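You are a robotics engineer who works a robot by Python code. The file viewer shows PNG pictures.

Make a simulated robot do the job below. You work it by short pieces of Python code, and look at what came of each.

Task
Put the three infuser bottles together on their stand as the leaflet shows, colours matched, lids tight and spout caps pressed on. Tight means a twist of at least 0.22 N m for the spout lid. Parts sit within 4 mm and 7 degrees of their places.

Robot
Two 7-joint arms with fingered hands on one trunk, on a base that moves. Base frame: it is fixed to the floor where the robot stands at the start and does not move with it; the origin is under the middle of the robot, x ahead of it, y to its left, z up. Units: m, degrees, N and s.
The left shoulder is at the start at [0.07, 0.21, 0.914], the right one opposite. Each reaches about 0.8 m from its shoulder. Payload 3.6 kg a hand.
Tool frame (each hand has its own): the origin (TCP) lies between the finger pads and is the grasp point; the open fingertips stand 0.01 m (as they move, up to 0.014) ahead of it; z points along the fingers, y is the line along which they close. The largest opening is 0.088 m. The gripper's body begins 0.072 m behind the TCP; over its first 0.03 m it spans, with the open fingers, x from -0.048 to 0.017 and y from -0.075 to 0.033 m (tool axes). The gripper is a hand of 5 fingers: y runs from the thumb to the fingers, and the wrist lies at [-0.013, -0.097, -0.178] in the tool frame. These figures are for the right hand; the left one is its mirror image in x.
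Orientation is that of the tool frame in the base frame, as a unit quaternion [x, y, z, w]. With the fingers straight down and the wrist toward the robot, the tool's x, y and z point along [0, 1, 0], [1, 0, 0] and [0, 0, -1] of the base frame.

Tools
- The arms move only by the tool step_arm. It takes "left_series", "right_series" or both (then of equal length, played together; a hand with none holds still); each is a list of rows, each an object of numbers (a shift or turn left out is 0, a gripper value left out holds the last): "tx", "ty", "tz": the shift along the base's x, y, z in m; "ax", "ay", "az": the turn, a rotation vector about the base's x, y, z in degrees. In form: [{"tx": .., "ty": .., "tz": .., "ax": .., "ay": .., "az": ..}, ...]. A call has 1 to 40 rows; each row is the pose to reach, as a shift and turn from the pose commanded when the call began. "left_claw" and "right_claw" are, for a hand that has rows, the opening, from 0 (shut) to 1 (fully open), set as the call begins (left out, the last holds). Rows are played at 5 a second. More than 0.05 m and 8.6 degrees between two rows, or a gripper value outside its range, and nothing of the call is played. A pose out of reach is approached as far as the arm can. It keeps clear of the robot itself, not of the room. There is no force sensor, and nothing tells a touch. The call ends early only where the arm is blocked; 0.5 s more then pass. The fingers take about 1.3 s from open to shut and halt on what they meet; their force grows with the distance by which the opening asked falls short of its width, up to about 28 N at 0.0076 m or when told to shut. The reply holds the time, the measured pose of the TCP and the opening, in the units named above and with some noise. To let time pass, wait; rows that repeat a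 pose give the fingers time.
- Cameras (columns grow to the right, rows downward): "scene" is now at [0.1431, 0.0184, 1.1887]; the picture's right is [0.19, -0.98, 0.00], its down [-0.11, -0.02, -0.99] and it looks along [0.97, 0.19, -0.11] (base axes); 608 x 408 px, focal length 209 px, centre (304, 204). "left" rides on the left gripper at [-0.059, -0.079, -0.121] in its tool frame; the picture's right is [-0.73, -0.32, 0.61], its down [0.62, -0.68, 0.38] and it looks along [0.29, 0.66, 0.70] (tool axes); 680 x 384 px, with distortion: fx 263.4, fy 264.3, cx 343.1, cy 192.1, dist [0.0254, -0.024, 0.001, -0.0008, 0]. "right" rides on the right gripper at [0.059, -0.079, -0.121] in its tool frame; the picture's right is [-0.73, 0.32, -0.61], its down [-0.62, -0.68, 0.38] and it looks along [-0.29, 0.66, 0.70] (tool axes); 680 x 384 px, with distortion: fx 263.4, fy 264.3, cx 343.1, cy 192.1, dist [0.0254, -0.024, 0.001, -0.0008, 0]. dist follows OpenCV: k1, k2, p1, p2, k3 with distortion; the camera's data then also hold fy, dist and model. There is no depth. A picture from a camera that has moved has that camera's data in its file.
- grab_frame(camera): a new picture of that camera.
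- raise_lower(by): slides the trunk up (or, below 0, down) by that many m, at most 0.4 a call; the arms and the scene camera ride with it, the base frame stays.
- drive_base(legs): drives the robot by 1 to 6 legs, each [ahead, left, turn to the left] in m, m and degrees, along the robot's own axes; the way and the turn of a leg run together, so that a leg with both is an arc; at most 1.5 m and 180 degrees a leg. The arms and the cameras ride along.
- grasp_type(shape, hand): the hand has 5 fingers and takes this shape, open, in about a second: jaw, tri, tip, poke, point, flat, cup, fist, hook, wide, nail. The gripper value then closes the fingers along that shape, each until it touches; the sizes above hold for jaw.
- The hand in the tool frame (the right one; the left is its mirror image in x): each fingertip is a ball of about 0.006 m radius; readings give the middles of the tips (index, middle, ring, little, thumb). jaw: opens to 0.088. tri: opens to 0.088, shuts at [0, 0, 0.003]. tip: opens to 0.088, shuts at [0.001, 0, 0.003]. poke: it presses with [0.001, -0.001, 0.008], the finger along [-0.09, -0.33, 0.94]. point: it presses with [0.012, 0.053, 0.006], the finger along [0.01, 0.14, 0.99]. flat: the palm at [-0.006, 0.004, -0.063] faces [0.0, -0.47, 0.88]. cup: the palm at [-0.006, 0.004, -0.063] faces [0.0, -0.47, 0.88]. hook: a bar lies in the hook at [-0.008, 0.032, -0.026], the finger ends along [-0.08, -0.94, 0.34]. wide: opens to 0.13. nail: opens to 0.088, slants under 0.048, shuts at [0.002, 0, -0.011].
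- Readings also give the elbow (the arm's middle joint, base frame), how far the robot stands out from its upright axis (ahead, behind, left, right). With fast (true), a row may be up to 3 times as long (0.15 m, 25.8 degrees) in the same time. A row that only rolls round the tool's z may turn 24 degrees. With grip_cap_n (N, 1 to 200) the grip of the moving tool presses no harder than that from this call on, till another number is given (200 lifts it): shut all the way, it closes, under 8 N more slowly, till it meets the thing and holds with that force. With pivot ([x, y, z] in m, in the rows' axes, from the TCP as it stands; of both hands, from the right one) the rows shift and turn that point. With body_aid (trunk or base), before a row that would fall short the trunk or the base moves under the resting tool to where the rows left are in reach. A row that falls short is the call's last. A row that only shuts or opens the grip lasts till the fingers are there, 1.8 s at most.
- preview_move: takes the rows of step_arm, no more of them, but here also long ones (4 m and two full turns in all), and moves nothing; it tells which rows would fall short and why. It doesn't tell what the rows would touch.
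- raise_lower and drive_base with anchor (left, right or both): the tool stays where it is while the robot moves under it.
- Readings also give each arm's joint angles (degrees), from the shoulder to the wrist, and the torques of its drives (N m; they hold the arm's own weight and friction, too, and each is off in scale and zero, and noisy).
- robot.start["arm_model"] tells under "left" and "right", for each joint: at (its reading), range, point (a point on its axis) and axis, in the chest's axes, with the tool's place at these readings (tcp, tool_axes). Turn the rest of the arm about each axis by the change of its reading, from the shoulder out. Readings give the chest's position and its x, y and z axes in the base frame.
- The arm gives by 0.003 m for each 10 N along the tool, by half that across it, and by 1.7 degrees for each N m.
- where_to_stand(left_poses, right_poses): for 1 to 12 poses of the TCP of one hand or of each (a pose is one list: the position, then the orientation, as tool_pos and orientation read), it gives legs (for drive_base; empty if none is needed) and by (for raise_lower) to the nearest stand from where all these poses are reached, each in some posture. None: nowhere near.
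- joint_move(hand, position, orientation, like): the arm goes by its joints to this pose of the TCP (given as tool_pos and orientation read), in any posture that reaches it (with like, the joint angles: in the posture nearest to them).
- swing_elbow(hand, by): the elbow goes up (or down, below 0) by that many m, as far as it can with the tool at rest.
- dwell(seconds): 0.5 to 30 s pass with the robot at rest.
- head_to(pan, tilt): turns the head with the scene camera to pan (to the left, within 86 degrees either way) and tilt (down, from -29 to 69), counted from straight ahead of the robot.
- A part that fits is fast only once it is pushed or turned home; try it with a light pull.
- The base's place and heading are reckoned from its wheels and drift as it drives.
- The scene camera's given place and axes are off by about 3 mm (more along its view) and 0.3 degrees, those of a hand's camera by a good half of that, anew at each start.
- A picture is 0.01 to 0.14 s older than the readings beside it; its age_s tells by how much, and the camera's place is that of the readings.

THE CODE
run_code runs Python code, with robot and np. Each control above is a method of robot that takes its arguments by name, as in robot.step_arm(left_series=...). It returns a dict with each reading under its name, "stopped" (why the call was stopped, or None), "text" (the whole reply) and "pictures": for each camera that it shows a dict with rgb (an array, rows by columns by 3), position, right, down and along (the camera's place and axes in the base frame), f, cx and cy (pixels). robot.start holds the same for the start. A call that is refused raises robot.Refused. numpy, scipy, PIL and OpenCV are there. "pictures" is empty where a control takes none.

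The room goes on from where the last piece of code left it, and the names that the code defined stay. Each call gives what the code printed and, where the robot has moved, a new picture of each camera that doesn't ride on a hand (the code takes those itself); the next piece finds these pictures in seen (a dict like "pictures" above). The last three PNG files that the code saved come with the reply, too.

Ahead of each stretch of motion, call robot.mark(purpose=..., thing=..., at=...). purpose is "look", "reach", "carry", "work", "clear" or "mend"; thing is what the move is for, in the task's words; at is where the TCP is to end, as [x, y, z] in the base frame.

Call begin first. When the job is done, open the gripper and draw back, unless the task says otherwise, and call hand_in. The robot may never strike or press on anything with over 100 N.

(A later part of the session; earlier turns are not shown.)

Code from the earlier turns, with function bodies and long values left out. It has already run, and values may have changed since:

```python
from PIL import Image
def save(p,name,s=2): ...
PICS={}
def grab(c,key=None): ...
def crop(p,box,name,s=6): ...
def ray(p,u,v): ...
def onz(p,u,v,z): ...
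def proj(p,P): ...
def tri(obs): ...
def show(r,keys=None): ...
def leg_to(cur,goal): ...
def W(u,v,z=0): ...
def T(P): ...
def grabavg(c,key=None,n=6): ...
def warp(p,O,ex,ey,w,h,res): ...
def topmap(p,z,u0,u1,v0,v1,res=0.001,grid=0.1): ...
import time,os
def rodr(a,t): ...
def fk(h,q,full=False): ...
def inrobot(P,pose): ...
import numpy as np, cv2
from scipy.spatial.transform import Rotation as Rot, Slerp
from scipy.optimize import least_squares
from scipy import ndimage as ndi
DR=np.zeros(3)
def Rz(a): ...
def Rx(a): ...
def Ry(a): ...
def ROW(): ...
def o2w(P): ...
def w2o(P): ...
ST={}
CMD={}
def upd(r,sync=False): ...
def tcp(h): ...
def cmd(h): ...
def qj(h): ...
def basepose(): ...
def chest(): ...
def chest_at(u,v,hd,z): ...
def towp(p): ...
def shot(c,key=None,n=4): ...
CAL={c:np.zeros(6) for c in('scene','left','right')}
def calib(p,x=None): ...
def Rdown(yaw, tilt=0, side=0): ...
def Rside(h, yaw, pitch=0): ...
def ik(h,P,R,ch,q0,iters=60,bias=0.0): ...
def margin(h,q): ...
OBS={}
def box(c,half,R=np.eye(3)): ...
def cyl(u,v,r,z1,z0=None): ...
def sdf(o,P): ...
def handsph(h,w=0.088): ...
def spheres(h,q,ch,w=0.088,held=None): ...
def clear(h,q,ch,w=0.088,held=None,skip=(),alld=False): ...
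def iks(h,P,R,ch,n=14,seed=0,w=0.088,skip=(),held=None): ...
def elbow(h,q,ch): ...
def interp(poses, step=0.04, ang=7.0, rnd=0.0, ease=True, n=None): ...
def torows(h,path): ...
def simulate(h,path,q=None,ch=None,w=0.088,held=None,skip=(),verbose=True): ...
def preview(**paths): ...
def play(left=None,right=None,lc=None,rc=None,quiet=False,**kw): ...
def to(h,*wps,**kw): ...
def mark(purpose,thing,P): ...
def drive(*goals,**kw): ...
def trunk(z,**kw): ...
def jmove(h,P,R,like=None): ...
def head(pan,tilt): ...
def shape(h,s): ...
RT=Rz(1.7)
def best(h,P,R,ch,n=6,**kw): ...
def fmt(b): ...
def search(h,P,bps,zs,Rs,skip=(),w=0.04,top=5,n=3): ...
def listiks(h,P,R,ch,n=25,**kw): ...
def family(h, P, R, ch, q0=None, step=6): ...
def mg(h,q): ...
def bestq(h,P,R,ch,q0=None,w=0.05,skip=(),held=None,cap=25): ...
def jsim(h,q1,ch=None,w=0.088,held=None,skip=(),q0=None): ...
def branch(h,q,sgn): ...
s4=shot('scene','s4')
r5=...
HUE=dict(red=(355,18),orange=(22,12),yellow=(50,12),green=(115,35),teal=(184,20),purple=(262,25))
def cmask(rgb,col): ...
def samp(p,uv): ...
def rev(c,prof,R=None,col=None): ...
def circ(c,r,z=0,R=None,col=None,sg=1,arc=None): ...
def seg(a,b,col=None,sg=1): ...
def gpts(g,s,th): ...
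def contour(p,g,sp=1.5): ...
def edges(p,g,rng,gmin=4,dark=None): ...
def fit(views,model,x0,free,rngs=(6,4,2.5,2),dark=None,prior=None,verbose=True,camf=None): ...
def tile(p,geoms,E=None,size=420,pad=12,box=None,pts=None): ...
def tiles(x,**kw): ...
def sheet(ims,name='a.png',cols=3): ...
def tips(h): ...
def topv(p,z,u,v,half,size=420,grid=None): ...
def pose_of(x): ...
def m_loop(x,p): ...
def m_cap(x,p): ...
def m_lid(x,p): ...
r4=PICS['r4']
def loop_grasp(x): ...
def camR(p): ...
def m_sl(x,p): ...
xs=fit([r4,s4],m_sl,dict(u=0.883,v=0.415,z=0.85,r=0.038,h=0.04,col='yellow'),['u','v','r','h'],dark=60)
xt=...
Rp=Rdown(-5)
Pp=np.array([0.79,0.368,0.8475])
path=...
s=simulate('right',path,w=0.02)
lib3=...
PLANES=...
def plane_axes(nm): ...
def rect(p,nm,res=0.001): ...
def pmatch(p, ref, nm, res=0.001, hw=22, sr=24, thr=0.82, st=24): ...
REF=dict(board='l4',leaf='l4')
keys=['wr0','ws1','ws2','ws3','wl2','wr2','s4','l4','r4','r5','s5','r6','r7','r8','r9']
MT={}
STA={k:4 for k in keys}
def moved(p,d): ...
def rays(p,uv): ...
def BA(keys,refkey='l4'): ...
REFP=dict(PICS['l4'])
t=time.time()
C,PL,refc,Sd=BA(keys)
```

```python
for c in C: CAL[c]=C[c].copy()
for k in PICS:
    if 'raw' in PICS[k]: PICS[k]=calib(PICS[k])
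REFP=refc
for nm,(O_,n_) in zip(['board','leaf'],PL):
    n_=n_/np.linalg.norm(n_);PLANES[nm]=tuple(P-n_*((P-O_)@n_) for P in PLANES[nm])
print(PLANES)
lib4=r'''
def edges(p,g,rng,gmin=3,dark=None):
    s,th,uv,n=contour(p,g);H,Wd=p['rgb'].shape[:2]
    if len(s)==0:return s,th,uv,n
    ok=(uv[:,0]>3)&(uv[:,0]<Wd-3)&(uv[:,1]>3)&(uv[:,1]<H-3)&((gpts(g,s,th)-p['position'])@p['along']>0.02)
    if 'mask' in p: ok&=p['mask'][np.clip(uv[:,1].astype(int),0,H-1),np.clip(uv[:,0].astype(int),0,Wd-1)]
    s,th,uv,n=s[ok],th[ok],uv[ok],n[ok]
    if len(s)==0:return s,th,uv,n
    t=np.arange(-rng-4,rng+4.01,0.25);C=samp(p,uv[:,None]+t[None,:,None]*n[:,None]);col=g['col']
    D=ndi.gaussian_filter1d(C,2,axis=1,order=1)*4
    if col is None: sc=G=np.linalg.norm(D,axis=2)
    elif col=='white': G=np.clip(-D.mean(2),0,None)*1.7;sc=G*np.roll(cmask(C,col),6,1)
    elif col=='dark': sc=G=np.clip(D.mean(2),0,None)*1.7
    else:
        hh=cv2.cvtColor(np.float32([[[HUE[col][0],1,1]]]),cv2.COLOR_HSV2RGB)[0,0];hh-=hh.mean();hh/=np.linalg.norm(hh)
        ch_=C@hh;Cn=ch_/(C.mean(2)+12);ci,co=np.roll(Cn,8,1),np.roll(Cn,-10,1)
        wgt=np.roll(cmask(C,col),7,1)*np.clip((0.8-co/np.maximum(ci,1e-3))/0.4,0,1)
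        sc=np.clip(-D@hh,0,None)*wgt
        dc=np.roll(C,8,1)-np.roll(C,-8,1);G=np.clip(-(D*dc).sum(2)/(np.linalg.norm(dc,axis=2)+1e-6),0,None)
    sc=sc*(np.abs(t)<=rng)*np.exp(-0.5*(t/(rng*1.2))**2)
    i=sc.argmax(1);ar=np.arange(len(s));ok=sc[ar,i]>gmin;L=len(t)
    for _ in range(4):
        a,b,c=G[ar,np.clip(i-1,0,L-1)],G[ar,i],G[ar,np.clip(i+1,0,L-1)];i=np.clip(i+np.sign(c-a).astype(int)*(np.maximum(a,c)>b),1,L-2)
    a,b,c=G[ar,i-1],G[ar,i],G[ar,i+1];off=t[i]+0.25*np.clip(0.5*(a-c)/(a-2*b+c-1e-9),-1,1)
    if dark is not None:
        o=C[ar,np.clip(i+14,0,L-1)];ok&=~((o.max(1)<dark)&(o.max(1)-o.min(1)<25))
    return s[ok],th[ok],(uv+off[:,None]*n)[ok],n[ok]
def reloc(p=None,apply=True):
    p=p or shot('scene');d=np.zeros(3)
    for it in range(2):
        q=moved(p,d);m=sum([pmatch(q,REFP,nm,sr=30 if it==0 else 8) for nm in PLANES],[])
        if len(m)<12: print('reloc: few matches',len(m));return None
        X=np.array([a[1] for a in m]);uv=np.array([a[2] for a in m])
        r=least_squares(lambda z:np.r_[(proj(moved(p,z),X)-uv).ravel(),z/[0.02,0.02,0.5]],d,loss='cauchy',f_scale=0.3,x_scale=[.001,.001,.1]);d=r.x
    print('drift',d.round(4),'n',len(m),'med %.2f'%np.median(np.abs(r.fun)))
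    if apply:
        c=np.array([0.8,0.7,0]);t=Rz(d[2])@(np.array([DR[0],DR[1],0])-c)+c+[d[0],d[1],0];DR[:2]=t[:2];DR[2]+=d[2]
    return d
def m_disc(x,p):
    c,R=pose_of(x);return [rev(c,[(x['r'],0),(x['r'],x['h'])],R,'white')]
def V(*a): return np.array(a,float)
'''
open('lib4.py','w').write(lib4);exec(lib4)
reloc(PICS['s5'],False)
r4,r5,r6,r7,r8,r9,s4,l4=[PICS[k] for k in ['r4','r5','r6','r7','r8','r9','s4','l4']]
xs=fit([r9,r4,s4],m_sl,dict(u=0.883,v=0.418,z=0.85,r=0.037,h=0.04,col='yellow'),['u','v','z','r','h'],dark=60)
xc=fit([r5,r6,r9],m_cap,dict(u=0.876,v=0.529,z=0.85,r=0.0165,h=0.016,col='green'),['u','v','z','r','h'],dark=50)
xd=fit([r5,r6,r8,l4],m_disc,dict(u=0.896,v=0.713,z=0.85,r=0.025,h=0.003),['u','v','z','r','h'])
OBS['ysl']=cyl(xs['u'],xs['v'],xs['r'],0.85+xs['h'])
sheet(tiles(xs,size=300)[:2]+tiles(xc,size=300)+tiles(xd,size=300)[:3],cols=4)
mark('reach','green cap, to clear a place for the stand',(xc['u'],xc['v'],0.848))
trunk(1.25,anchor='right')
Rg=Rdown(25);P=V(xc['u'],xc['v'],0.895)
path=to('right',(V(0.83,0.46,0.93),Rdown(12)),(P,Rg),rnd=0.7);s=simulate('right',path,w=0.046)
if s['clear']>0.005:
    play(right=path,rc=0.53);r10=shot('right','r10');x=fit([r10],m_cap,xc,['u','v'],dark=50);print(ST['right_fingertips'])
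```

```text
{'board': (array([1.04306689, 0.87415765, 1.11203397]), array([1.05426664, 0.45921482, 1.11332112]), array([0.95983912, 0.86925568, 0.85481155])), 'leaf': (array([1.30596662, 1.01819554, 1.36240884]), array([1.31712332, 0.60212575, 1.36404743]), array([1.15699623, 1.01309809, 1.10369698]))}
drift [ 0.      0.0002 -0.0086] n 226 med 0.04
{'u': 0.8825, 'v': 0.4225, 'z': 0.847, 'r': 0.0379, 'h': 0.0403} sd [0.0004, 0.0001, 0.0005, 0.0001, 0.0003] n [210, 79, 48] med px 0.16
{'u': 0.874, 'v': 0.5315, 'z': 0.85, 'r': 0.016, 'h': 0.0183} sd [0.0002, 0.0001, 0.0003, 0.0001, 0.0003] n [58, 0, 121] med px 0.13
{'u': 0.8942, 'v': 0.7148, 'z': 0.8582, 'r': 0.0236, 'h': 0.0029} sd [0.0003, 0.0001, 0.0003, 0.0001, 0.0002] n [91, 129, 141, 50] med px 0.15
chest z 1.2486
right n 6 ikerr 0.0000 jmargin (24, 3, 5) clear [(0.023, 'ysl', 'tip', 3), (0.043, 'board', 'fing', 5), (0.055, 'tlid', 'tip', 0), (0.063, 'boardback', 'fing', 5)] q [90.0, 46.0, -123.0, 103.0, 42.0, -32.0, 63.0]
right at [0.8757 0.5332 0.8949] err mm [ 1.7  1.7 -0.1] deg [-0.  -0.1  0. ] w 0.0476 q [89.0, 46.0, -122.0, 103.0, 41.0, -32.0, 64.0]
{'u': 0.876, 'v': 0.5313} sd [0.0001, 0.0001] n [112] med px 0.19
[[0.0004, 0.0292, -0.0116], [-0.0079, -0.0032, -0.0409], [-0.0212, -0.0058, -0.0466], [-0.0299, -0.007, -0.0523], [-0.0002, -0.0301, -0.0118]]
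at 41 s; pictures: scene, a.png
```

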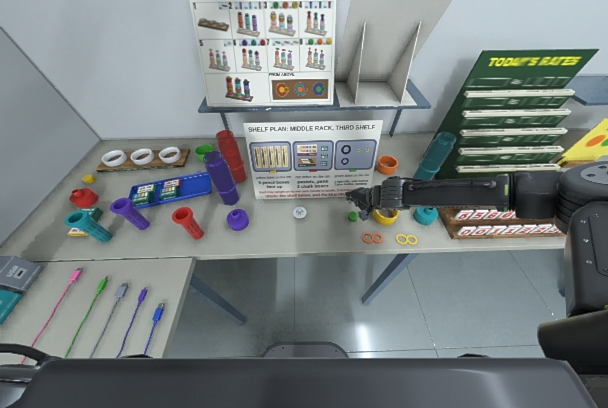

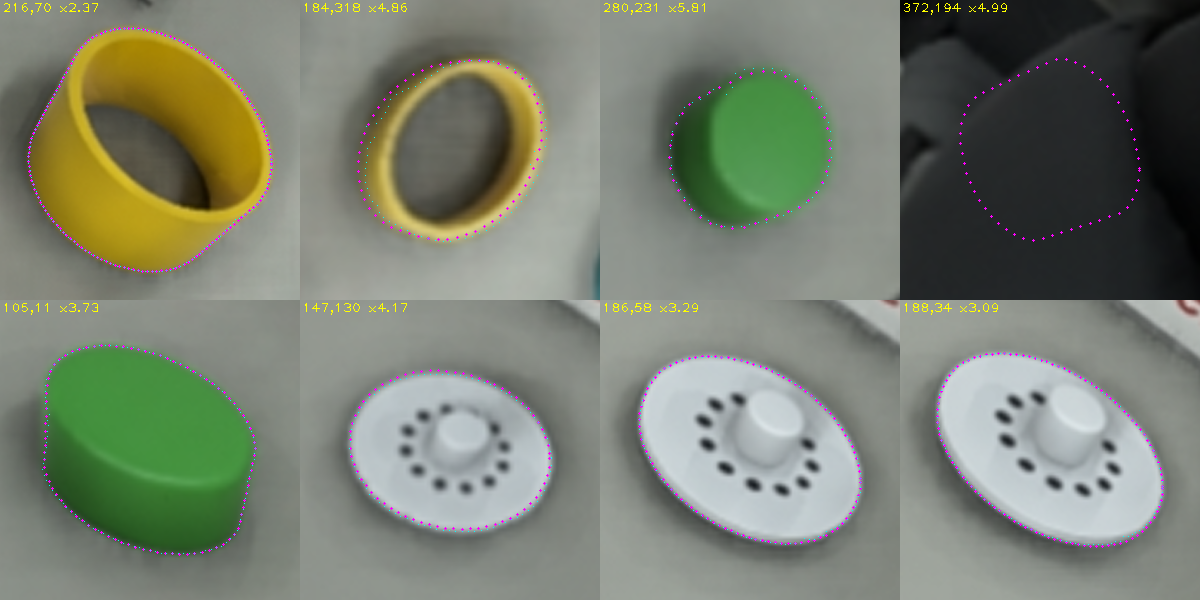

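```python
Pg=V(x['u'],x['v'],0.8485)-Rg@V(0.001,-0.001,0)
play(right=to('right',(Pg,Rg),step=0.018))
play(right=[(Pg,Rg)],rc=0,grip_cap_n=8)
Pp=V(0.99,0.365,0.849);Rp=Rdown(15)
mark('carry','green cap, out of the way of the stand',Pp)
path=to('right',(Pg+[0,0,0.04],Rg),(V(0.885,0.45,0.925),Rdown(22)),(V(0.93,0.375,0.925),Rp),(Pp+[0,0,0.06],Rp),(Pp+[0,0,0.015],Rp),rnd=0.5,step=0.03)+[(Pp+[0,0,0.005],Rp),(Pp,Rp)]
s=simulate('right',path,w=0.033,held=np.array([[0,0,-0.011,0.019]]))
if 0.026<ST['right_width']<0.036 and s['clear']>0.004 and s['err']<1e-3:
    play(right=path)
    play(right=[(Pp,Rp)],rc=0.53)
    r11=shot('right','r11');save(r11,'right.png',1)
```

```text
right at [0.8801 0.5308 0.8489] err mm [2.8 0.  0.4] deg [-0.  -0.1  0. ] w 0.0476 q [81.0, 44.0, -120.0, 96.0, 36.0, -29.0, 65.0]
right at [0.8801 0.531  0.8491] err mm [2.7 0.3 0.6] deg [ 0.1 -0.2  0. ] w 0.0262 q [81.0, 44.0, -120.0, 96.0, 36.0, -29.0, 65.0]
right n 14 ikerr 0.0000 jmargin (14, 3, 6) clear [(0.019, 'ysl', 'tip', 3), (0.02, 'table', 'tip', 13), (0.032, 'board', 'fing', 0), (0.036, 'osl', 'fing', 12)] q [77.0, 40.0, -116.0, 53.0, 112.0, -20.0, -11.0]
right at [0.9921 0.3647 0.848 ] err mm [ 2.1 -0.3 -1. ] deg [ 0.1 -0.   0.4] w 0.0255 q [75.0, 42.0, -109.0, 55.0, 104.0, -22.0, -8.0]
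right at [0.9919 0.3653 0.8483] err mm [ 1.9  0.3 -0.7] deg [ 0.1 -0.   0.4] w 0.0481 q [75.0, 42.0, -110.0, 55.0, 103.0, -22.0, -7.0]
at 50 s; pictures: scene, right.png
```

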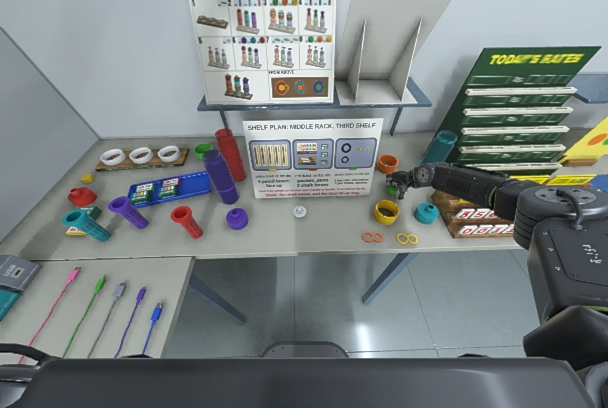

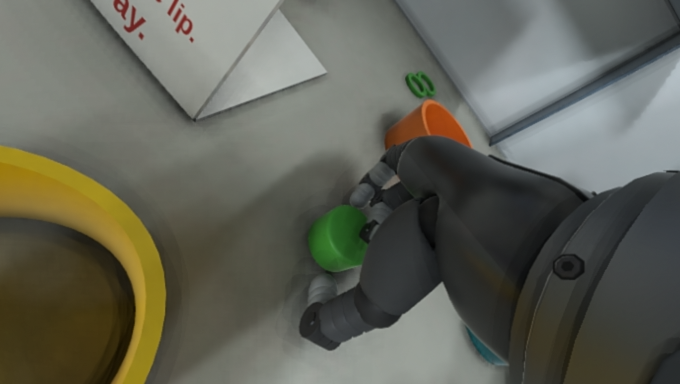

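```python
lib5=r'''
PAIRS={'left':[],'right':[]}
def addpair(p):
    P,R=p['tcp'];PAIRS[p['cam']].append(np.r_[R.T@(p['raw']['position']-P),Rot.from_matrix(R.T@camR(p['raw'])).as_rotvec()])
def cam_in_tool(h):
    m=np.array([-1,1,1,1,-1,-1.]);a=np.array(PAIRS['right']+[x*m for x in PAIRS['left']]);a=np.median(a,0) if len(a)<8 else a.mean(0)
    if h=='left':a=a*m
    return a[:3],Rot.from_rotvec(a[3:]).as_matrix()
def tool_of(p):
    t,Rc=cam_in_tool(p['cam']);R=camR(p['raw'])@Rc.T;return p['raw']['position']-R@t,R
def look(h,key=None,n=5,sync=True):
    p=shot(h,key,n);addpair(p);p['tool']=tool_of(p)
    if sync: CMD[h]=(w2o(p['tool'][0]),ROW().T@p['tool'][1])
    return p
def ptips(p):
    P,R=p['tool'];return np.array(ST[p['cam']+'_fingertips'])@R.T+P
def go(h,path,claw=None,w=0.088,held=None,skip=(),minc=0.004,**kw):
    s=simulate(h,path,w=w,held=held,skip=skip)
    if s['clear']<minc or s['err']>1e-3: raise Exception('path not clear')
    r=play(**{h:path,h[0]+'c':claw},**kw)
    if r['stopped']: raise Exception('stopped')
    return r
'''
open('lib5.py','w').write(lib5);exec(lib5)
for k in ['r4','r5','r6','r7','r8','r9','r10','r11','l4']:addpair(PICS[k])
print(cam_in_tool('right')[0],np.std(PAIRS['right'],0))
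look('right')
OBS['gcap']=cyl(0.992,0.365,0.017,0.869,0.85)
Rg=Rdown(35);P=V(xd['u'],xd['v'],0.905)
mark('reach','strainer, to clear a place for the stand',(xd['u'],xd['v'],0.857))
path=to('right',(V(0.99,0.365,0.90),Rp),(V(0.93,0.375,0.935),Rp),(V(0.87,0.48,0.935),Rdown(25)),(P,Rg),rnd=0.6)
go('right',path,w=0.048,skip=('gcap',))
r12=look('right','r12')
def m_disc2(x,p):
    c,R=pose_of(x);return [rev(c,[(x['r'],0),(x['r'],x['h'])],R,'white'),circ(c,x['rk'],x['hk'],R,'white',1,70)]
xd=fit([r12,r6,r8],m_disc2,dict(xd,rk=0.0055,hk=0.014),['u','v','z','r','h','rk','hk'])
x=fit([r12],m_disc2,xd,['u','v'])
sheet(tiles(xd))
```

```text
[ 0.05873852 -0.07898897 -0.12130237] [0.00066041 0.00091503 0.0008972  0.00250513 0.00194061 0.0012261 ]
right n 14 ikerr 0.0000 jmargin (23, 3, 4) clear [(0.018, 'board', 'fing', 13), (0.034, 'boardback', 'fing', 13), (0.036, 'osl', 'fing', 0), (0.036, 'ysl', 'tip', 5)] q [86.0, 20.0, -114.0, 89.0, 51.0, -38.0, 58.0]
right at [0.8942 0.7167 0.9057] err mm [-0.   1.9  0.7] deg [-0.  -0.2 -0.2] w 0.0481 q [84.0, 20.0, -111.0, 89.0, 50.0, -41.0, 57.0]
{'u': 0.8947, 'v': 0.715, 'z': 0.8577, 'r': 0.0236, 'h': 0.003, 'rk': 0.006, 'hk': 0.014} sd [0.0002, 0.0, 0.0002, 0.0001, 0.0002, 0.0003, 0.0004] n [137, 141, 154] med px 0.15
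{'u': 0.8947, 'v': 0.7152} sd [0.0001, 0.0001] n [138] med px 0.17
at 54 s; pictures: scene, a.png
```

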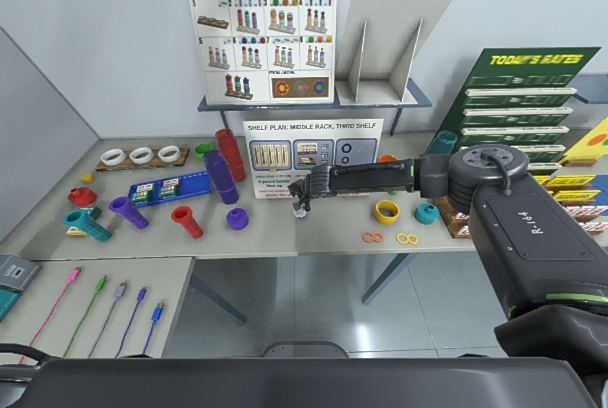

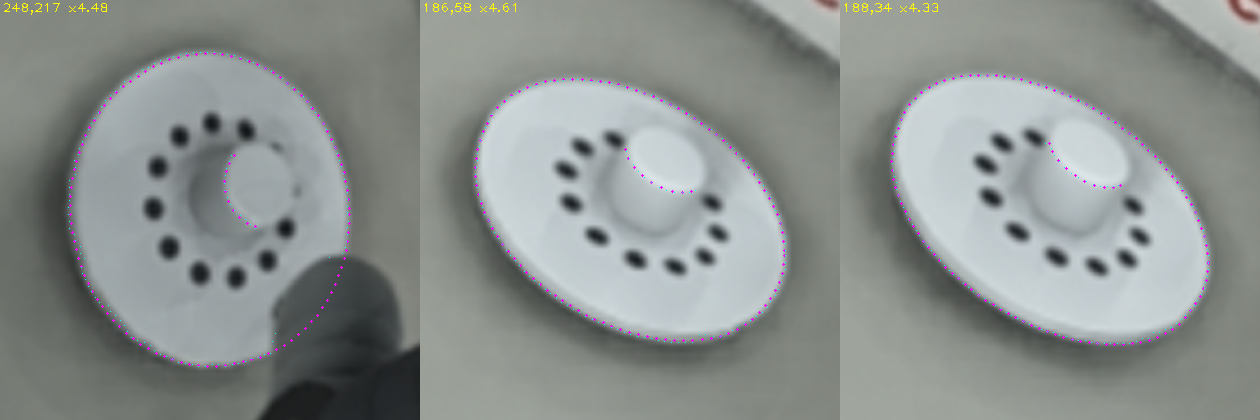

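```python
DISC=dict(r=0.0236,h=0.003,rk=0.006,hk=0.014)
Pg=V(x['u'],x['v'],0.858)-Rg@V(0.002,-0.001,0)
go('right',to('right',(Pg,Rg),step=0.016),claw=0.3,w=0.03)
play(right=[(Pg,Rg)],rc=0,grip_cap_n=8);print(ST['right_fingertips'])
mark('carry','strainer, out of the way of the stand',(0.79,0.285,0.858))
go('right',to('right',(Pg+[0,0,0.03],Rg),step=0.012),w=0.012)
r13=look('right','r13')
x=fit([r13],m_disc2,dict(x,z=x['z']+0.03,a=0,b=0),['u','v','z','a','b'])
sheet(tiles(x,pts=ptips(r13)[[0,4]]))
```

```text
right n 4 ikerr 0.0000 jmargin (35, 3, 3) clear [(0.003, 'board', 'fing', 3), (0.028, 'table', 'tip', 3), (0.034, 'boardback', 'fing', 2), (0.095, 'CHEST', 'upper', 3)] q [78.0, 18.0, -112.0, 82.0, 47.0, -36.0, 57.0]
Traceback (most recent call last):
  File "code29", line 4, in <module>
    go('right',to('right',(Pg,Rg),step=0.016),claw=0.3,w=0.03)
    ~~^^^^^^^^^^^^^^^^^^^^^^^^^^^^^^^^^^^^^^^^^^^^^^^^^^^^^^^^
Exception: path not clear
at 54 s; pictures: none, as the robot has not moved
```

```python
def planebox(nm,t=0.003):
    O,ex,ey,w,h=plane_axes(nm);n=np.cross(ex,ey)
    if n[0]<0:n=-n
    return box(O+ex*w/2+ey*h/2+n*t,(w/2+0.002,h/2+0.003,t),np.stack([ex,ey,n],1))
OBS['board']=planebox('board');OBS['leaflet']=planebox('leaf')
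OBS['boardback']=box((1.05,0.665,0.92),(0.04,0.17,0.07),RT)
go('right',to('right',(Pg,Rg),step=0.016),claw=0.3,w=0.03)
play(right=[(Pg,Rg)],rc=0,grip_cap_n=8);print(ST['right_fingertips'])
mark('carry','strainer, out of the way of the stand',(0.79,0.285,0.858))
go('right',to('right',(Pg+[0,0,0.03],Rg),step=0.012),w=0.012)
r13=look('right','r13')
x=fit([r13],m_disc2,dict(x,z=x['z']+0.03,a=0,b=0),['u','v','z','a','b'])
sheet(tiles(x,pts=ptips(r13)[[0,4]]))
```

```text
right n 4 ikerr 0.0000 jmargin (35, 3, 3) clear [(0.018, 'board', 'fing', 3), (0.028, 'table', 'tip', 3), (0.049, 'boardback', 'fing', 2), (0.095, 'CHEST', 'upper', 3)] q [78.0, 18.0, -112.0, 82.0, 47.0, -36.0, 57.0]
right at [0.8955 0.7116 0.8571] err mm [-1.2 -2.5 -0.9] deg [ 0.3 -0.   0.2] w 0.0256 q [79.0, 19.0, -113.0, 84.0, 46.0, -35.0, 58.0]
right at [0.8956 0.7117 0.8575] err mm [-1.1 -2.5 -0.5] deg [ 0.3 -0.   0.2] w 0.0066 q [79.0, 19.0, -113.0, 84.0, 46.0, -35.0, 58.0]
[[0.0028, 0.0068, -0.0104], [-0.0071, -0.0025, -0.0459], [-0.0207, -0.0057, -0.0506], [-0.0294, -0.0065, -0.0554], [0.002, -0.0128, -0.0129]]
right n 4 ikerr 0.0000 jmargin (34, 3, 0) clear [(0.021, 'board', 'fing', 0), (0.034, 'table', 'tip', 0), (0.051, 'boardback', 'fing', 0), (0.096, 'CHEST', 'upper', 0)] q [82.0, 19.0, -112.0, 86.0, 50.0, -38.0, 56.0]
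right at [0.8972 0.713  0.8881] err mm [ 0.6 -1.2  0.1] deg [ 0.3 -0.   0.2] w 0.0065 q [82.0, 20.0, -112.0, 87.0, 50.0, -38.0, 56.0]
{'u': 0.8969, 'v': 0.7166, 'z': 0.8846, 'a': 5.9412, 'b': -6.332} sd [0.0009, 0.0002, 0.0012, 0.9713, 1.2907] n [95] med px 0.30
at 58 s; pictures: scene, a.png
```

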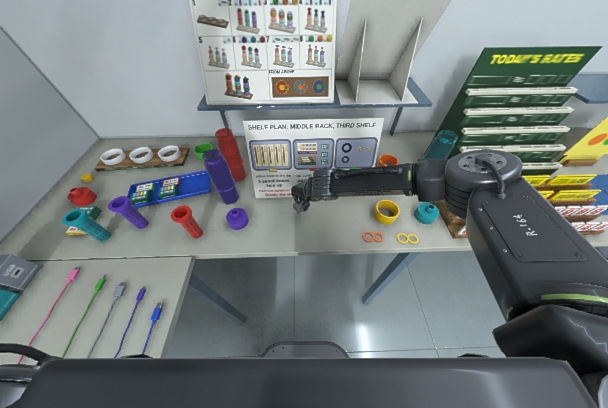

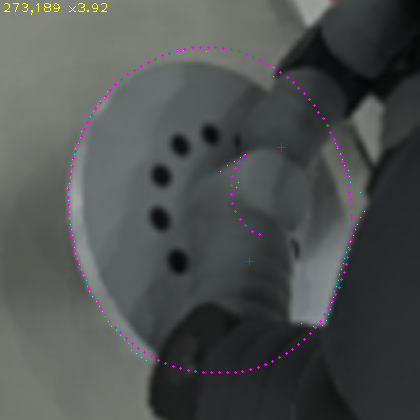

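```python
def look(h,key=None,n=5,sync=0.3):
    p=shot(h,key,n);addpair(p);p['tool']=tool_of(p)
    if sync:
        P,R=cmd(h);P=P+sync*(p['tool'][0]-P);R=Rot.from_rotvec(sync*Rot.from_matrix(p['tool'][1]@R.T).as_rotvec()).as_matrix()@R;CMD[h]=(w2o(P),ROW().T@R)
    return p
def m_disc3(x,p):
    c,R=pose_of(x);return [rev(c,[(x['r'],0),(x['r'],x['h'])],R,None)]
x=fit([r13],m_disc3,dict(x,z=0.888,a=0,b=0,u=0.8955,v=0.715),['u','v','z','a','b'],dark=70)
Rp=Rdown(10);Pp=V(0.79,0.29,0.859)
path=to('right',(V(0.85,0.62,0.92),Rdown(28)),(V(0.79,0.45,0.925),Rdown(15)),(Pp+[0,0,0.06],Rp),(Pp+[0,0,0.018],Rp),rnd=0.7)+[(Pp+[0,0,0.006],Rp),(Pp,Rp)]
go('right',path,w=0.012,held=np.array([[0,0,-0.003,0.024]]))
play(right=[(Pp,Rp)],rc=0.3)
mark('clear','strainer',(0.78,0.30,0.93))
go('right',to('right',(Pp+[-0.005,0.005,0.07],Rp),step=0.03),w=0.03)
r14=look('right','r14');save(r14,'right.png',1)
```

```text
{'u': 0.8881, 'v': 0.7139, 'z': 0.9, 'a': -18.4369, 'b': -2.7993} sd [0.0026, 0.0005, 0.0038, 1.2119, 2.7642] n [88] med px 0.58
right n 16 ikerr 0.0000 jmargin (23, 3, 15) clear [(0.006, 'tlid', 'fing', 15), (0.013, 'digits', 'palm', 14), (0.018, 'table', 'held', 15), (0.039, 'board', 'fing', 0)] q [85.0, 81.0, -124.0, 103.0, 49.0, -18.0, 41.0]
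right at [0.7889 0.2884 0.8586] err mm [-1.1 -1.6 -0.4] deg [-0.4 -0.   0.2] w 0.0061 q [78.0, 82.0, -118.0, 102.0, 50.0, -19.0, 39.0]
right at [0.7889 0.2889 0.8587] err mm [-1.1 -1.1 -0.3] deg [-0.3  0.1  0.2] w 0.0263 q [78.0, 82.0, -117.0, 102.0, 50.0, -19.0, 39.0]
right n 4 ikerr 0.0000 jmargin (30, 3, 0) clear [(0.011, 'tlid', 'fing', 0), (0.015, 'digits', 'palm', 0), (0.042, 'table', 'tip', 0), (0.088, 'ysl', 'fing', 0)] q [87.0, 89.0, -114.0, 111.0, 62.0, -30.0, 27.0]
right at [0.7839 0.2946 0.9293] err mm [-1.1 -0.4  0.3] deg [-0.3  0.1  0.2] w 0.0262 q [86.0, 89.0, -112.0, 112.0, 62.0, -31.0, 27.0]
at 65 s; pictures: scene, right.png
```

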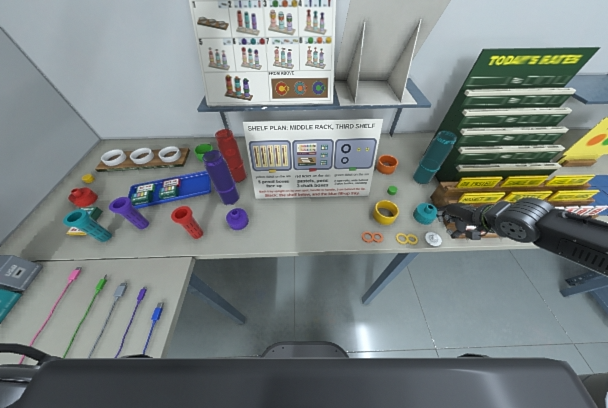

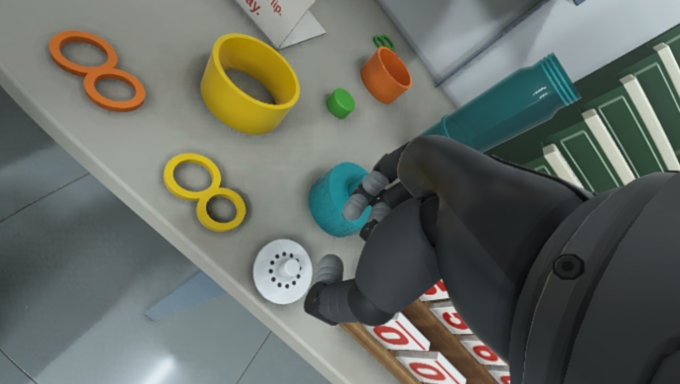

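```python
OBS['disc1']=cyl(0.789,0.289,0.024,0.872,0.85)
def vcam(h,P,R):
    t,Rc=cam_in_tool(h);Rm=R@Rc;p=dict(PICS['r4']);p.update(position=P+R@t,right=Rm[:,0],down=Rm[:,1],along=Rm[:,2]);return p
ch=chest();pts=np.array([[0.475,0.6,1.05],[0.475,0.6,0.85],[0.475,0.7,0.6],[0.34,0.43,0.25],[0.57,0.7,0.25]])
for P in (V(0.68,0.40,1.25),V(0.70,0.48,1.25)):
  for yaw in (60,80,100,120):
    b=bestq('right',P,Rdown(yaw),ch,qj('right'))
    print(P,yaw,proj(vcam('right',P,Rdown(yaw)),pts).round().astype(int).tolist(),b and (b[0].round(),round(b[1])))
```

```text
[0.68 0.4  1.25] 60 [[38, 77], [60, 167], [90, 178], [7, 314], [132, 227]] (array([ 27., 121.,  -9., 121., 149., -64., -43.]), 15)
[0.68 0.4  1.25] 80 [[145, 70], [135, 150], [154, 171], [34, 271], [170, 226]] None
[0.68 0.4  1.25] 100 [[227, 87], [197, 153], [206, 178], [75, 240], [202, 234]] None
[0.68 0.4  1.25] 120 [[288, 116], [247, 168], [247, 197], [120, 224], [227, 250]] None
[0.7  0.48 1.25] 60 [[-23, 138], [22, 214], [66, 209], [-7, 344], [118, 250]] (array([ 158.,   76., -126.,  126.,  127.,  -70.,  -11.]), 11)
[0.7  0.48 1.25] 80 [[77, 97], [88, 178], [125, 191], [5, 295], [151, 243]] (array([ 160.,   70., -134.,  119.,  142.,  -72.,  -39.]), 9)
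[0.7  0.48 1.25] 100 [[169, 93], [152, 165], [177, 189], [40, 254], [180, 245]] (array([ 162.,   60., -143.,  113.,  155.,  -76.,  -66.]), 4)
[0.7  0.48 1.25] 120 [[239, 108], [206, 168], [220, 199], [87, 227], [204, 254]] None
at 65 s; pictures: none, as the robot has not moved
```

```python
for P in (V(0.70,0.36,1.2),V(0.72,0.42,1.2),V(0.72,0.36,1.12),V(0.76,0.42,1.2)):
  for yaw,tilt,side in ((50,0,0),(50,15,0),(50,15,-20),(50,30,-20),(40,30,-40)):
    b=bestq('right',P,Rdown(yaw,tilt,side),ch,qj('right'))
    print(P,yaw,tilt,side,proj(vcam('right',P,Rdown(yaw,tilt,side)),pts[:4]).round().astype(int).tolist(),b and (b[0].round(),round(b[1])))
```

```text
[0.7  0.36 1.2 ] 50 0 0 [[-16, 32], [-1, 141], [41, 161], [-11, 321]] (array([ 31., 119., -22., 121., 140., -57., -40.]), 24)
[0.7  0.36 1.2 ] 50 15 0 [[15, 82], [-52, 189], [-34, 220], [264, 233]] (array([ 66., 111., -52., 123., 138., -56., -43.]), 25)
[0.7  0.36 1.2 ] 50 15 -20 [[2312, 1613], [517, 248], [113, 141], [12237, -1761]] (array([113., 111., -85., 134., 112., -61., -36.]), 20)
[0.7  0.36 1.2 ] 50 30 -20 [[2802, 1833], [3978, 1029], [2140, 407], [1021417152, -243469073]] (array([ 131.,  120., -103.,  132.,  121.,  -58.,  -50.]), 22)
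[0.7  0.36 1.2 ] 40 30 -40 [[148979619, 191416987], [175224509, 100197505], [3862431, 1727227], [-71255, -1973]] None
[0.72 0.42 1.2 ] 50 0 0 [[7, 101], [-28, 182], [23, 188], [-16, 345]] (array([ 160.,   87., -134.,  126.,  114.,  -73.,  -10.]), 8)
[0.72 0.42 1.2 ] 50 15 0 [[395, 205], [-23, 227], [-46, 249], [681, 6]] (array([ 81.,  99., -61., 129., 122., -56., -22.]), 25)
[0.72 0.42 1.2 ] 50 15 -20 [[23403, 12631], [2296, 581], [384, 201], [33968, -7040]] (array([ 154.,  105., -123.,  140.,   98.,  -66.,  -17.]), 14)
[0.72 0.42 1.2 ] 50 30 -20 [[61535, 33186], [36887, 5360], [7666, 634], [-1238037357, 352259963]] (array([ 154.,  117., -125.,  139.,  105.,  -58.,  -32.]), 15)
[0.72 0.42 1.2 ] 40 30 -40 [[-439322, -457923], [-14575639, -6484667], [3246440845, 1202006451], [-22052, 709]] None
[0.72 0.36 1.12] 50 0 0 [[515, 300], [-32, 102], [19, 140], [-26, 318]] (array([ 40., 105., -37., 123., 120., -55., -33.]), 26)
[0.72 0.36 1.12] 50 15 0 [[917, 507], [-25, 150], [-47, 195], [550, 96]] (array([ 107.,  106., -100.,  123.,  121.,  -56.,  -40.]), 25)
[0.72 0.36 1.12] 50 15 -20 [[46163, 48500], [2141, 969], [313, 185], [31002, -4244]] (array([ 140.,  118., -122.,  135.,   97.,  -61.,  -39.]), 19)
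[0.72 0.36 1.12] 50 30 -20 [[13150, 13596], [9458, 3559], [3221, 749], [-311272417023, 65645045340]] (array([ 134.,  124., -122.,  130.,  115.,  -52.,  -60.]), 24)
[0.72 0.36 1.12] 40 30 -40 [[-22051649, -50850274], [-3004406503, -2292367637], [40218863, 21498198], [-22979, -956]] (array([ 120.,  128., -117.,  143.,  -90.,   31.,  124.]), 11)
[0.76 0.42 1.2 ] 50 0 0 [[515, 239], [-52, 181], [-4, 187], [-24, 342]] (array([ 150.,   80., -129.,  118.,  116.,  -67.,  -14.]), 14)
[0.76 0.42 1.2 ] 50 15 0 [[4040, 943], [206, 204], [-45, 244], [1395, -369]] (array([ 48.,  93., -29., 122., 119., -56., -22.]), 25)
[0.76 0.42 1.2 ] 50 15 -20 [[2982110, 1604614], [15572, 3390], [1330, 357], [108326, -21657]] (array([ 146.,   96., -121.,  133.,   98.,  -56.,  -18.]), 21)
[0.76 0.42 1.2 ] 50 30 -20 [[53668078, 30374532], [803083, 135870], [29838, 2537], [-11671792, 3103815]] (array([ 147.,  106., -126.,  133.,  106.,  -47.,  -34.]), 21)
[0.76 0.42 1.2 ] 40 30 -40 [[-4657, -5247], [-97777, -46046], [-77595332, -29983076], [-7748, 287]] None
at 65 s; pictures: none, as the robot has not moved
```

```python
mark('clear','strainer',(0.72,0.37,1.18))
go('right',to('right',(V(0.72,0.37,1.18),Rdown(62))),w=0.03)
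r15=look('right','r15');save(r15,'right.png',2);print(ST['stands out'])
s6=shot('scene','s6');l6=look('left','l6')
def m_stand(x,p):
    c,R=pose_of(x);G=[];L,Wd,t=x['L']/2,x['W']/2,x['t']
    for k in(-1,0,1):
        cc=c+R[:,1]*k*x['sp'];G.append(rev(cc,[(x['R'],t),(x['R'],t+x['h'])],R,'white'))
    if x.get('board',1):
        q=lambda a,b,z:c+R@V(a*Wd,b*L,z)
        G+=[seg(q(1,1,t),q(1,-1,t)),seg(q(-1,1,t),q(1,1,t)),seg(q(-1,-1,0),q(-1,1,0)),seg(q(-1,-1,t),q(-1,1,t)),seg(q(-1,-1,0),q(1,-1,0))]
    return G
xst=fit([s6,s4,l4,l6],m_stand,dict(u=1.19,v=1.40,z=0.85,yaw=6,L=0.36,W=0.12,t=0.012,R=0.039,h=0.03,sp=0.11),['u','v','yaw','L','W','t','R','h','sp'],dark=75)
sheet(tiles(xst,size=500)[:3])
```

```text
right n 9 ikerr 0.0000 jmargin (2, 6, 8) clear [(0.041, 'digits', 'tip', 0), (0.052, 'tlid', 'tip', 0), (0.065, 'disc1', 'tip', 0), (0.109, 'ysl', 'tip', 0)] q [107.0, 91.0, -86.0, 117.0, 121.0, -79.0, -34.0]
right at [0.7184 0.3684 1.1794] err mm [-1.6 -1.6 -0.6] deg [0.2 0.  0.2] w 0.0262 q [104.0, 92.0, -81.0, 116.0, 121.0, -80.0, -34.0]
[0.541, 0.267, 0.449, 0.581]
{'u': 1.1798, 'v': 1.3867, 'yaw': 5.1455, 'L': 0.3522, 'W': 0.1107, 't': 0.0157, 'R': 0.0399, 'h': 0.023, 'sp': 0.1149} sd [0.0004, 0.0005, 0.1182, 0.0011, 0.0007, 0.0005, 0.0003, 0.0006, 0.0004] n [330, 301, 186, 184] med px 0.25
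at 67 s; pictures: scene, right.png, a.png
```

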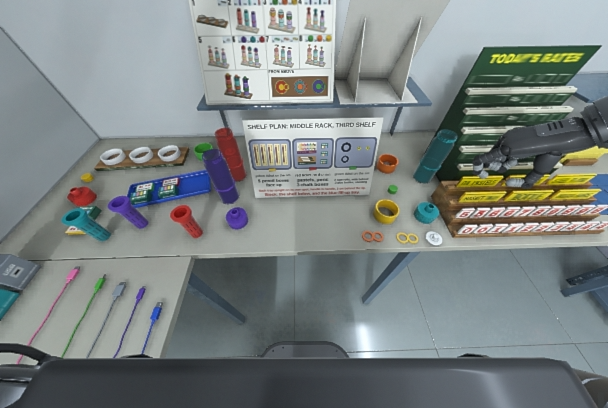

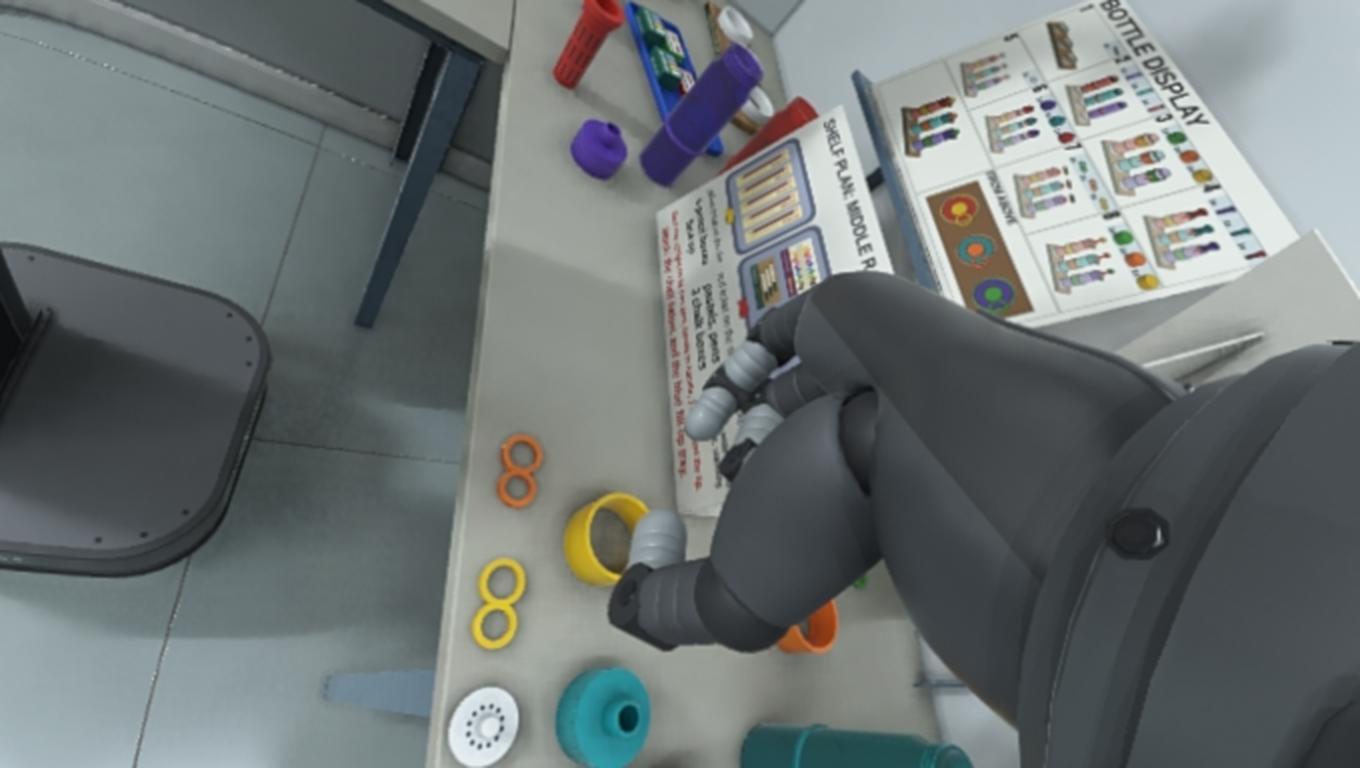

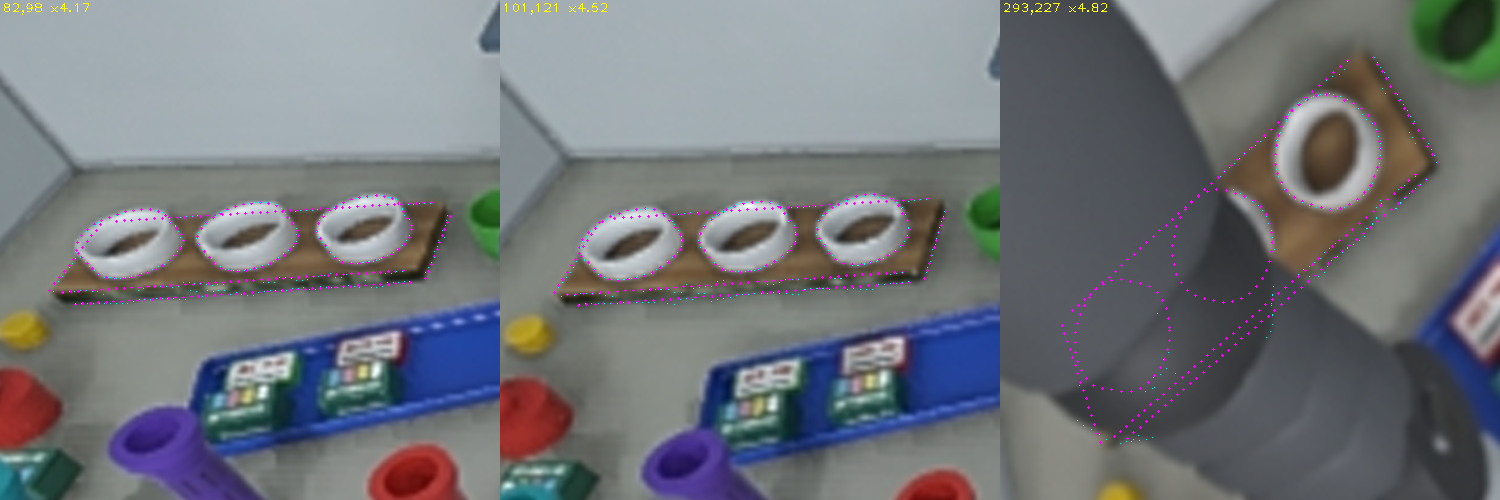

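```python
bp=basepose()
for z in (0.2,0.26):
    print([inrobot(onz(r15,u/2,v/2,z),bp).round(3)[:2].tolist() for u,v in [(10,243),(200,290),(255,320),(270,360),(222,500),(170,545),(110,555),(0,545)]])
print('leg',onz(r15,365/2,326/2,0),onz(r15,357/2,322/2,0), 'corner',onz(r15,509/2,48/2,0.85),'edge',onz(r15,437/2,700/2,0.85))
OBS['stand']=box((1.18,1.387,0.857),(0.056,0.176,0.007),Rz(5))
Pst=V(1.18,1.387,0.876)
for bp in [(0.57,0.77,-12),(0.575,0.775,-18),(0.57,0.76,-25)]:
  for z in (1.08,1.14):
    ch=chest_at(*bp,z)
    for yaw in (5,15,25,35):
        b=bestq('left',Pst,Rdown(yaw),ch,V(90,51,-131,30,118,-34,14),w=0.1,skip=('stand',))
        b2=bestq('left',Pst+[0,0,0.06],Rdown(yaw),ch,V(90,51,-131,30,118,-34,14),w=0.1,skip=('stand',))
        print(bp,z,yaw,b and (b[0].round(),round(b[1]),b[2]),b2 is not None)
```

```text
[[-0.148, 0.24], [0.098, 0.245], [0.185, 0.213], [0.225, 0.141], [0.225, -0.113], [0.182, -0.186], [0.12, -0.205], [-0.001, -0.206]]
[[-0.124, 0.207], [0.109, 0.211], [0.191, 0.181], [0.229, 0.114], [0.229, -0.127], [0.188, -0.196], [0.13, -0.214], [0.016, -0.214]]
leg [ 0.70043221  1.06850752 -0.        ] [0.68267809 1.07362098 0.        ] corner [0.73389933 1.04172407 0.85      ] edge [0.75406493 0.30728068 0.85      ]
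(0.57, 0.77, -12) 1.08 5 (array([ 74.,  76., -71.,  35., 102., -56., -30.]), 25, (0.035, 'pinf', 'elbow')) True
(0.57, 0.77, -12) 1.08 15 (array([ 68.,  79., -65.,  44.,  91., -53., -11.]), 28, (0.033, 'pinf', 'elbow')) True
(0.57, 0.77, -12) 1.08 25 (array([ 67.,  80., -65.,  50.,  81., -52.,   8.]), 29, (0.033, 'pinf', 'elbow')) True
(0.57, 0.77, -12) 1.08 35 (array([ 68.,  80., -67.,  53.,  72., -54.,  24.]), 27, (0.034, 'pinf', 'elbow')) True
(0.57, 0.77, -12) 1.14 5 (array([ 52.,  68., -36.,  29.,  88., -55., -35.]), 26, (0.047, 'table', 'tip')) True
(0.57, 0.77, -12) 1.14 15 (array([ 38.,  68., -17.,  40.,  71., -55., -16.]), 26, (0.035, 'pinf', 'elbow')) True
(0.57, 0.77, -12) 1.14 25 (array([ 34.,  69., -17.,  46.,  63., -54.,   3.]), 27, (0.033, 'pinf', 'elbow')) True
(0.57, 0.77, -12) 1.14 35 (array([ 34.,  70., -21.,  50.,  57., -55.,  20.]), 26, (0.036, 'pinf', 'elbow')) True
(0.575, 0.775, -18) 1.08 5 (array([ 20.,  85., -16.,  43., 100., -56., -27.]), 25, (0.032, 'pinf', 'elbow')) True
(0.575, 0.775, -18) 1.08 15 (array([ 114.,   91., -120.,   51.,   99.,  -49.,  -10.]), 27, (0.046, 'table', 'tip')) True
(0.575, 0.775, -18) 1.08 25 (array([ 116.,   92., -120.,   56.,   86.,  -49.,    9.]), 27, (0.046, 'pinf', 'elbow')) True
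(0.575, 0.775, -18) 1.08 35 (array([ 116.,   92., -120.,   59.,   76.,  -52.,   26.]), 27, (0.046, 'pinf', 'elbow')) True
(0.575, 0.775, -18) 1.14 5 (array([ 16.,  75.,  -2.,  39.,  88., -55., -32.]), 26, (0.047, 'pinf', 'elbow')) True
(0.575, 0.775, -18) 1.14 15 (array([  5.,  74.,  11.,  47.,  75., -54., -13.]), 27, (0.036, 'pinf', 'elbow')) True
(0.575, 0.775, -18) 1.14 25 (array([ -1.,  75.,  12.,  53.,  68., -53.,   5.]), 28, (0.039, 'pinf', 'elbow')) True
(0.575, 0.775, -18) 1.14 35 (array([ -1.,  73.,  13.,  56.,  57., -56.,  21.]), 25, (0.032, 'pinf', 'elbow')) True
(0.57, 0.76, -25) 1.08 5 (array([ 112.,   92., -119.,   30.,  119.,  -56.,  -41.]), 25, (0.046, 'table', 'tip')) True
(0.57, 0.76, -25) 1.08 15 (array([ 123.,   98., -119.,   41.,   95.,  -54.,  -19.]), 27, (0.032, 'pinf', 'elbow')) True
(0.57, 0.76, -25) 1.08 25 (array([ 114.,  100., -112.,   48.,   86.,  -52.,   -1.]), 29, (0.034, 'pinf', 'elbow')) True
(0.57, 0.76, -25) 1.08 35 (array([ 112.,  100., -111.,   53.,   76.,  -53.,   17.]), 28, (0.034, 'pinf', 'elbow')) True
(0.57, 0.76, -25) 1.14 5 (array([ 12.,  80.,  -2.,  21., 103., -56., -46.]), 25, (0.047, 'table', 'tip')) True
(0.57, 0.76, -25) 1.14 15 (array([  92.,   92., -120.,   37.,  132.,  -39.,  -30.]), 27, (0.046, 'table', 'tip')) True
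(0.57, 0.76, -25) 1.14 25 (array([ 100.,   96., -122.,   45.,  108.,  -38.,   -5.]), 25, (0.046, 'table', 'tip')) True
(0.57, 0.76, -25) 1.14 35 (array([ 102.,   97., -121.,   49.,   90.,  -39.,   18.]), 26, (0.046, 'table', 'tip')) True
at 67 s; pictures: none, as the robot has not moved
```

```python
HELD={'left':None,'right':None}
def basesim(goal,z,qs=None,start=None,order='both',skip=()):
    b0=np.r_[basepose(),ST['chest position'][2]] if start is None else np.array(start,float);b1=np.r_[goal,z];worst={}
    for t in np.linspace(0,1,16):
        if order=='both': b=b0+(b1-b0)*t
        else:
            ta,tb=min(1,2*t),max(0,2*t-1)
            if order=='trunk':ta,tb=tb,ta
            b=b0+(b1-b0)*np.array([ta,ta,ta,tb])
        ch=chest_at(*b)
        for h in('left','right'):
            q=qj(h) if qs is None or h not in qs else qs[h]
            for d,k,n in clear(h,q,ch,ST[h+'_width'],HELD[h],skip+('CHEST','HEAD'),True)[:3]:
                if (h,k) not in worst or d<worst[h,k][0]:worst[h,k]=(d,h,k,n,round(float(t),2))
        c=np.array([[0.14,y,zz] for y in np.linspace(-.15,.15,13) for zz in(-0.3,-0.2,-0.1,0)])@ch[1].T+ch[0]
        for k,o in OBS.items():
            d=round(float(sdf(o,c).min()),3)
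            if d<0.06 and (('chest',k) not in worst or d<worst['chest',k][0]):worst['chest',k]=(d,'chest',k,'',round(float(t),2))
    ws=sorted(worst.values());print('base move:',ws[:5]);return ws[0][0]
def ride(P,R,frm,to_):
    a,b=chest_at(*frm),chest_at(*to_);M=b[1]@a[1].T;return M@(P-a[0])+b[0],M@R
def here(): return np.r_[basepose(),ST['chest position'][2]]
LB=(0.57,0.80,-8)
Ppre,Rpre=V(1.12,1.345,1.03),Rdown(15)
chL=chest_at(*LB,1.12)
b=bestq('left',Ppre,Rpre,chL,V(90,80,-110,50,100,-50,-10),w=0.1);print(b)
qL,e=ik('left',Ppre,Rpre,chL,V(85,80,-90,60,95,-50,-10));print(qL.round(),e,elbow('left',qL,chL))
simulate('left',interp([(Ppre,Rpre),(Pst+[0,0,0.05],Rdown(12)),(Pst,Rdown(12))]),q=qL,ch=chL,w=0.1,skip=('stand',))
P,R=ride(Ppre,Rpre,(*LB,1.12),here());print(P)
jsim('left',qL);basesim(LB,1.12,{'left':qL},order='drive')
```

```text
(array([ 148.26430781,   89.04238021, -133.14895937,   80.40759134,   79.42471923,  -69.19639228,   14.25848459]), np.float64(11.803607715054383), (0.096, 'till', 'elbow'))
[100.  89. -84.  80.  79. -70.  14.] 1.719124101388923e-05 [0.74342415 1.29699272 1.12927624]
left n 6 ikerr 0.0000 jmargin (14, 6, 0) clear [(0.047, 'table', 'tip', 5), (0.076, 'pinf', 'elbow', 5), (0.082, 'tinf', 'elbow', 5), (0.084, 'wall', 'fing', 4)] q [81.0, 75.0, -93.0, 50.0, 100.0, -43.0, -7.0]
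[0.80759986 1.31131345 1.1523    ]
jsim dev 0.215 zmin 1.152 [(0.083, 'till', 'tip', np.float64(0.79)), (0.129, 'CHEST', 'upper', np.float64(0.0)), (0.15, 'HEAD', 'upper', np.float64(0.0)), (0.175, 'tinf', 'tip', np.float64(0.96))]
base move: [(0.004, 'chest', 'table', '', 0.93), (0.088, 'right', 'board', 'fing', 1.0), (0.096, 'left', 'till', 'elbow', 1.0), (0.107, 'left', 'tinf', 'elbow', 1.0), (0.123, 'left', 'rinf', 'upper', 1.0)]
at 67 s; pictures: none, as the robot has not moved
```

```python
LB=(0.56,0.80,-8);chL=chest_at(*LB,1.12)
P,R=ride(Ppre,Rpre,(*LB,1.12),here())
path=to('left',(P,R));s=simulate('left',path,w=0.13);preview(left=path)
for q1 in (20,50,70):
    qL,e=ik('left',Ppre,Rpre,chL,V(q1,90,15-q1,80,80,-70,14));print(qL.round(),e,elbow('left',qL,chL).round(2));jsim('left',qL)
```

```text
left n 13 ikerr 0.0000 jmargin (2, 6, 0) clear [(0.133, 'CHEST', 'upper', 0), (0.147, 'till', 'fing', 12), (0.157, 'HEAD', 'upper', 0), (0.181, 'tinf', 'tip', 12)] q [1.0, 103.0, -1.0, 80.0, 93.0, -57.0, 15.0]
preview: every row is in reach
left fingertips at the last pose, as now bent (base frame): [[1.549, 0.329, 1.152], [1.555, 0.341, 1.151], [1.56, 0.354, 1.154], [1.563, 0.367, 1.17], [1.459, 0.371, 1.152]]
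[ 35.  78.  -5.  78.  65. -81.  10.] 9.404987874989945e-05 [0.76 1.29 1.08]
jsim dev 0.151 zmin 1.152 [(0.129, 'CHEST', 'upper', np.float64(0.0)), (0.138, 'till', 'tip', np.float64(0.92)), (0.15, 'HEAD', 'upper', np.float64(0.0)), (0.176, 'tinf', 'tip', np.float64(1.0))]
[ 53.  85. -33.  78.  75. -73.  13.] 1.2308907216714375e-05 [0.75 1.29 1.12]
jsim dev 0.166 zmin 1.152 [(0.128, 'till', 'tip', np.float64(0.88)), (0.129, 'CHEST', 'upper', np.float64(0.0)), (0.15, 'HEAD', 'upper', np.float64(0.0)), (0.176, 'tinf', 'tip', np.float64(1.0))]
[ 71.  87. -54.  78.  77. -71.  13.] 4.6676592717127795e-06 [0.75 1.29 1.12]
jsim dev 0.188 zmin 1.152 [(0.111, 'till', 'tip', np.float64(0.83)), (0.129, 'CHEST', 'upper', np.float64(0.0)), (0.15, 'HEAD', 'upper', np.float64(0.0)), (0.176, 'tinf', 'tip', np.float64(1.0))]
at 67 s; pictures: scene
```

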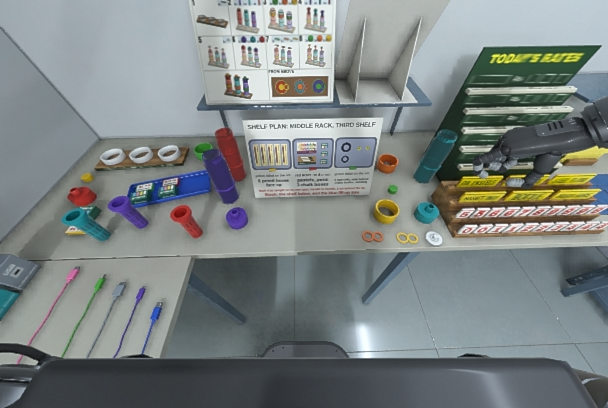

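```python
mark('reach','stand',Pst)
qL,e=ik('left',Ppre,Rpre,chL,V(71,87,-54,78,77,-71,13))
jmove('left',P,R,qL);shape('left','wide')
if basesim(LB,ST['chest position'][2])>0.008:
    t0=ST['time_s'];drive(LB);print('took',ST['time_s']-t0)
    head(35,40)
    d=reloc();print(here())
    s7=shot('scene','s7');save(s7,'scene.png',2)
    basesim(basepose(),1.12)
```

```text
left at [0.8171 1.3128 1.1521] q [49.0, 88.0, -32.0, 81.0, 76.0, -71.0, 14.0]
base move: [(0.142, 'left', 'till', 'elbow', 1.0), (0.145, 'left', 'wall', 'tip', 1.0), (0.148, 'right', 'board', 'fing', 1.0), (0.179, 'left', 'tinf', 'tip', 0.2), (0.182, 'left', 'pinf', 'tip', 0.27)]
base [ 0.568  0.803 -7.7  ]
took 2.8000000000000114
drift [-0.0037  0.     -0.1586] n 239 med 0.06
[ 0.56462892  0.80372593 -7.8585811   1.2441    ]
base move: [(0.009, 'chest', 'table', '', 0.8), (0.089, 'right', 'board', 'fing', 1.0), (0.092, 'left', 'till', 'elbow', 0.93), (0.101, 'left', 'tinf', 'elbow', 1.0), (0.123, 'left', 'pinf', 'elbow', 1.0)]
at 76 s; pictures: scene, scene.png
```

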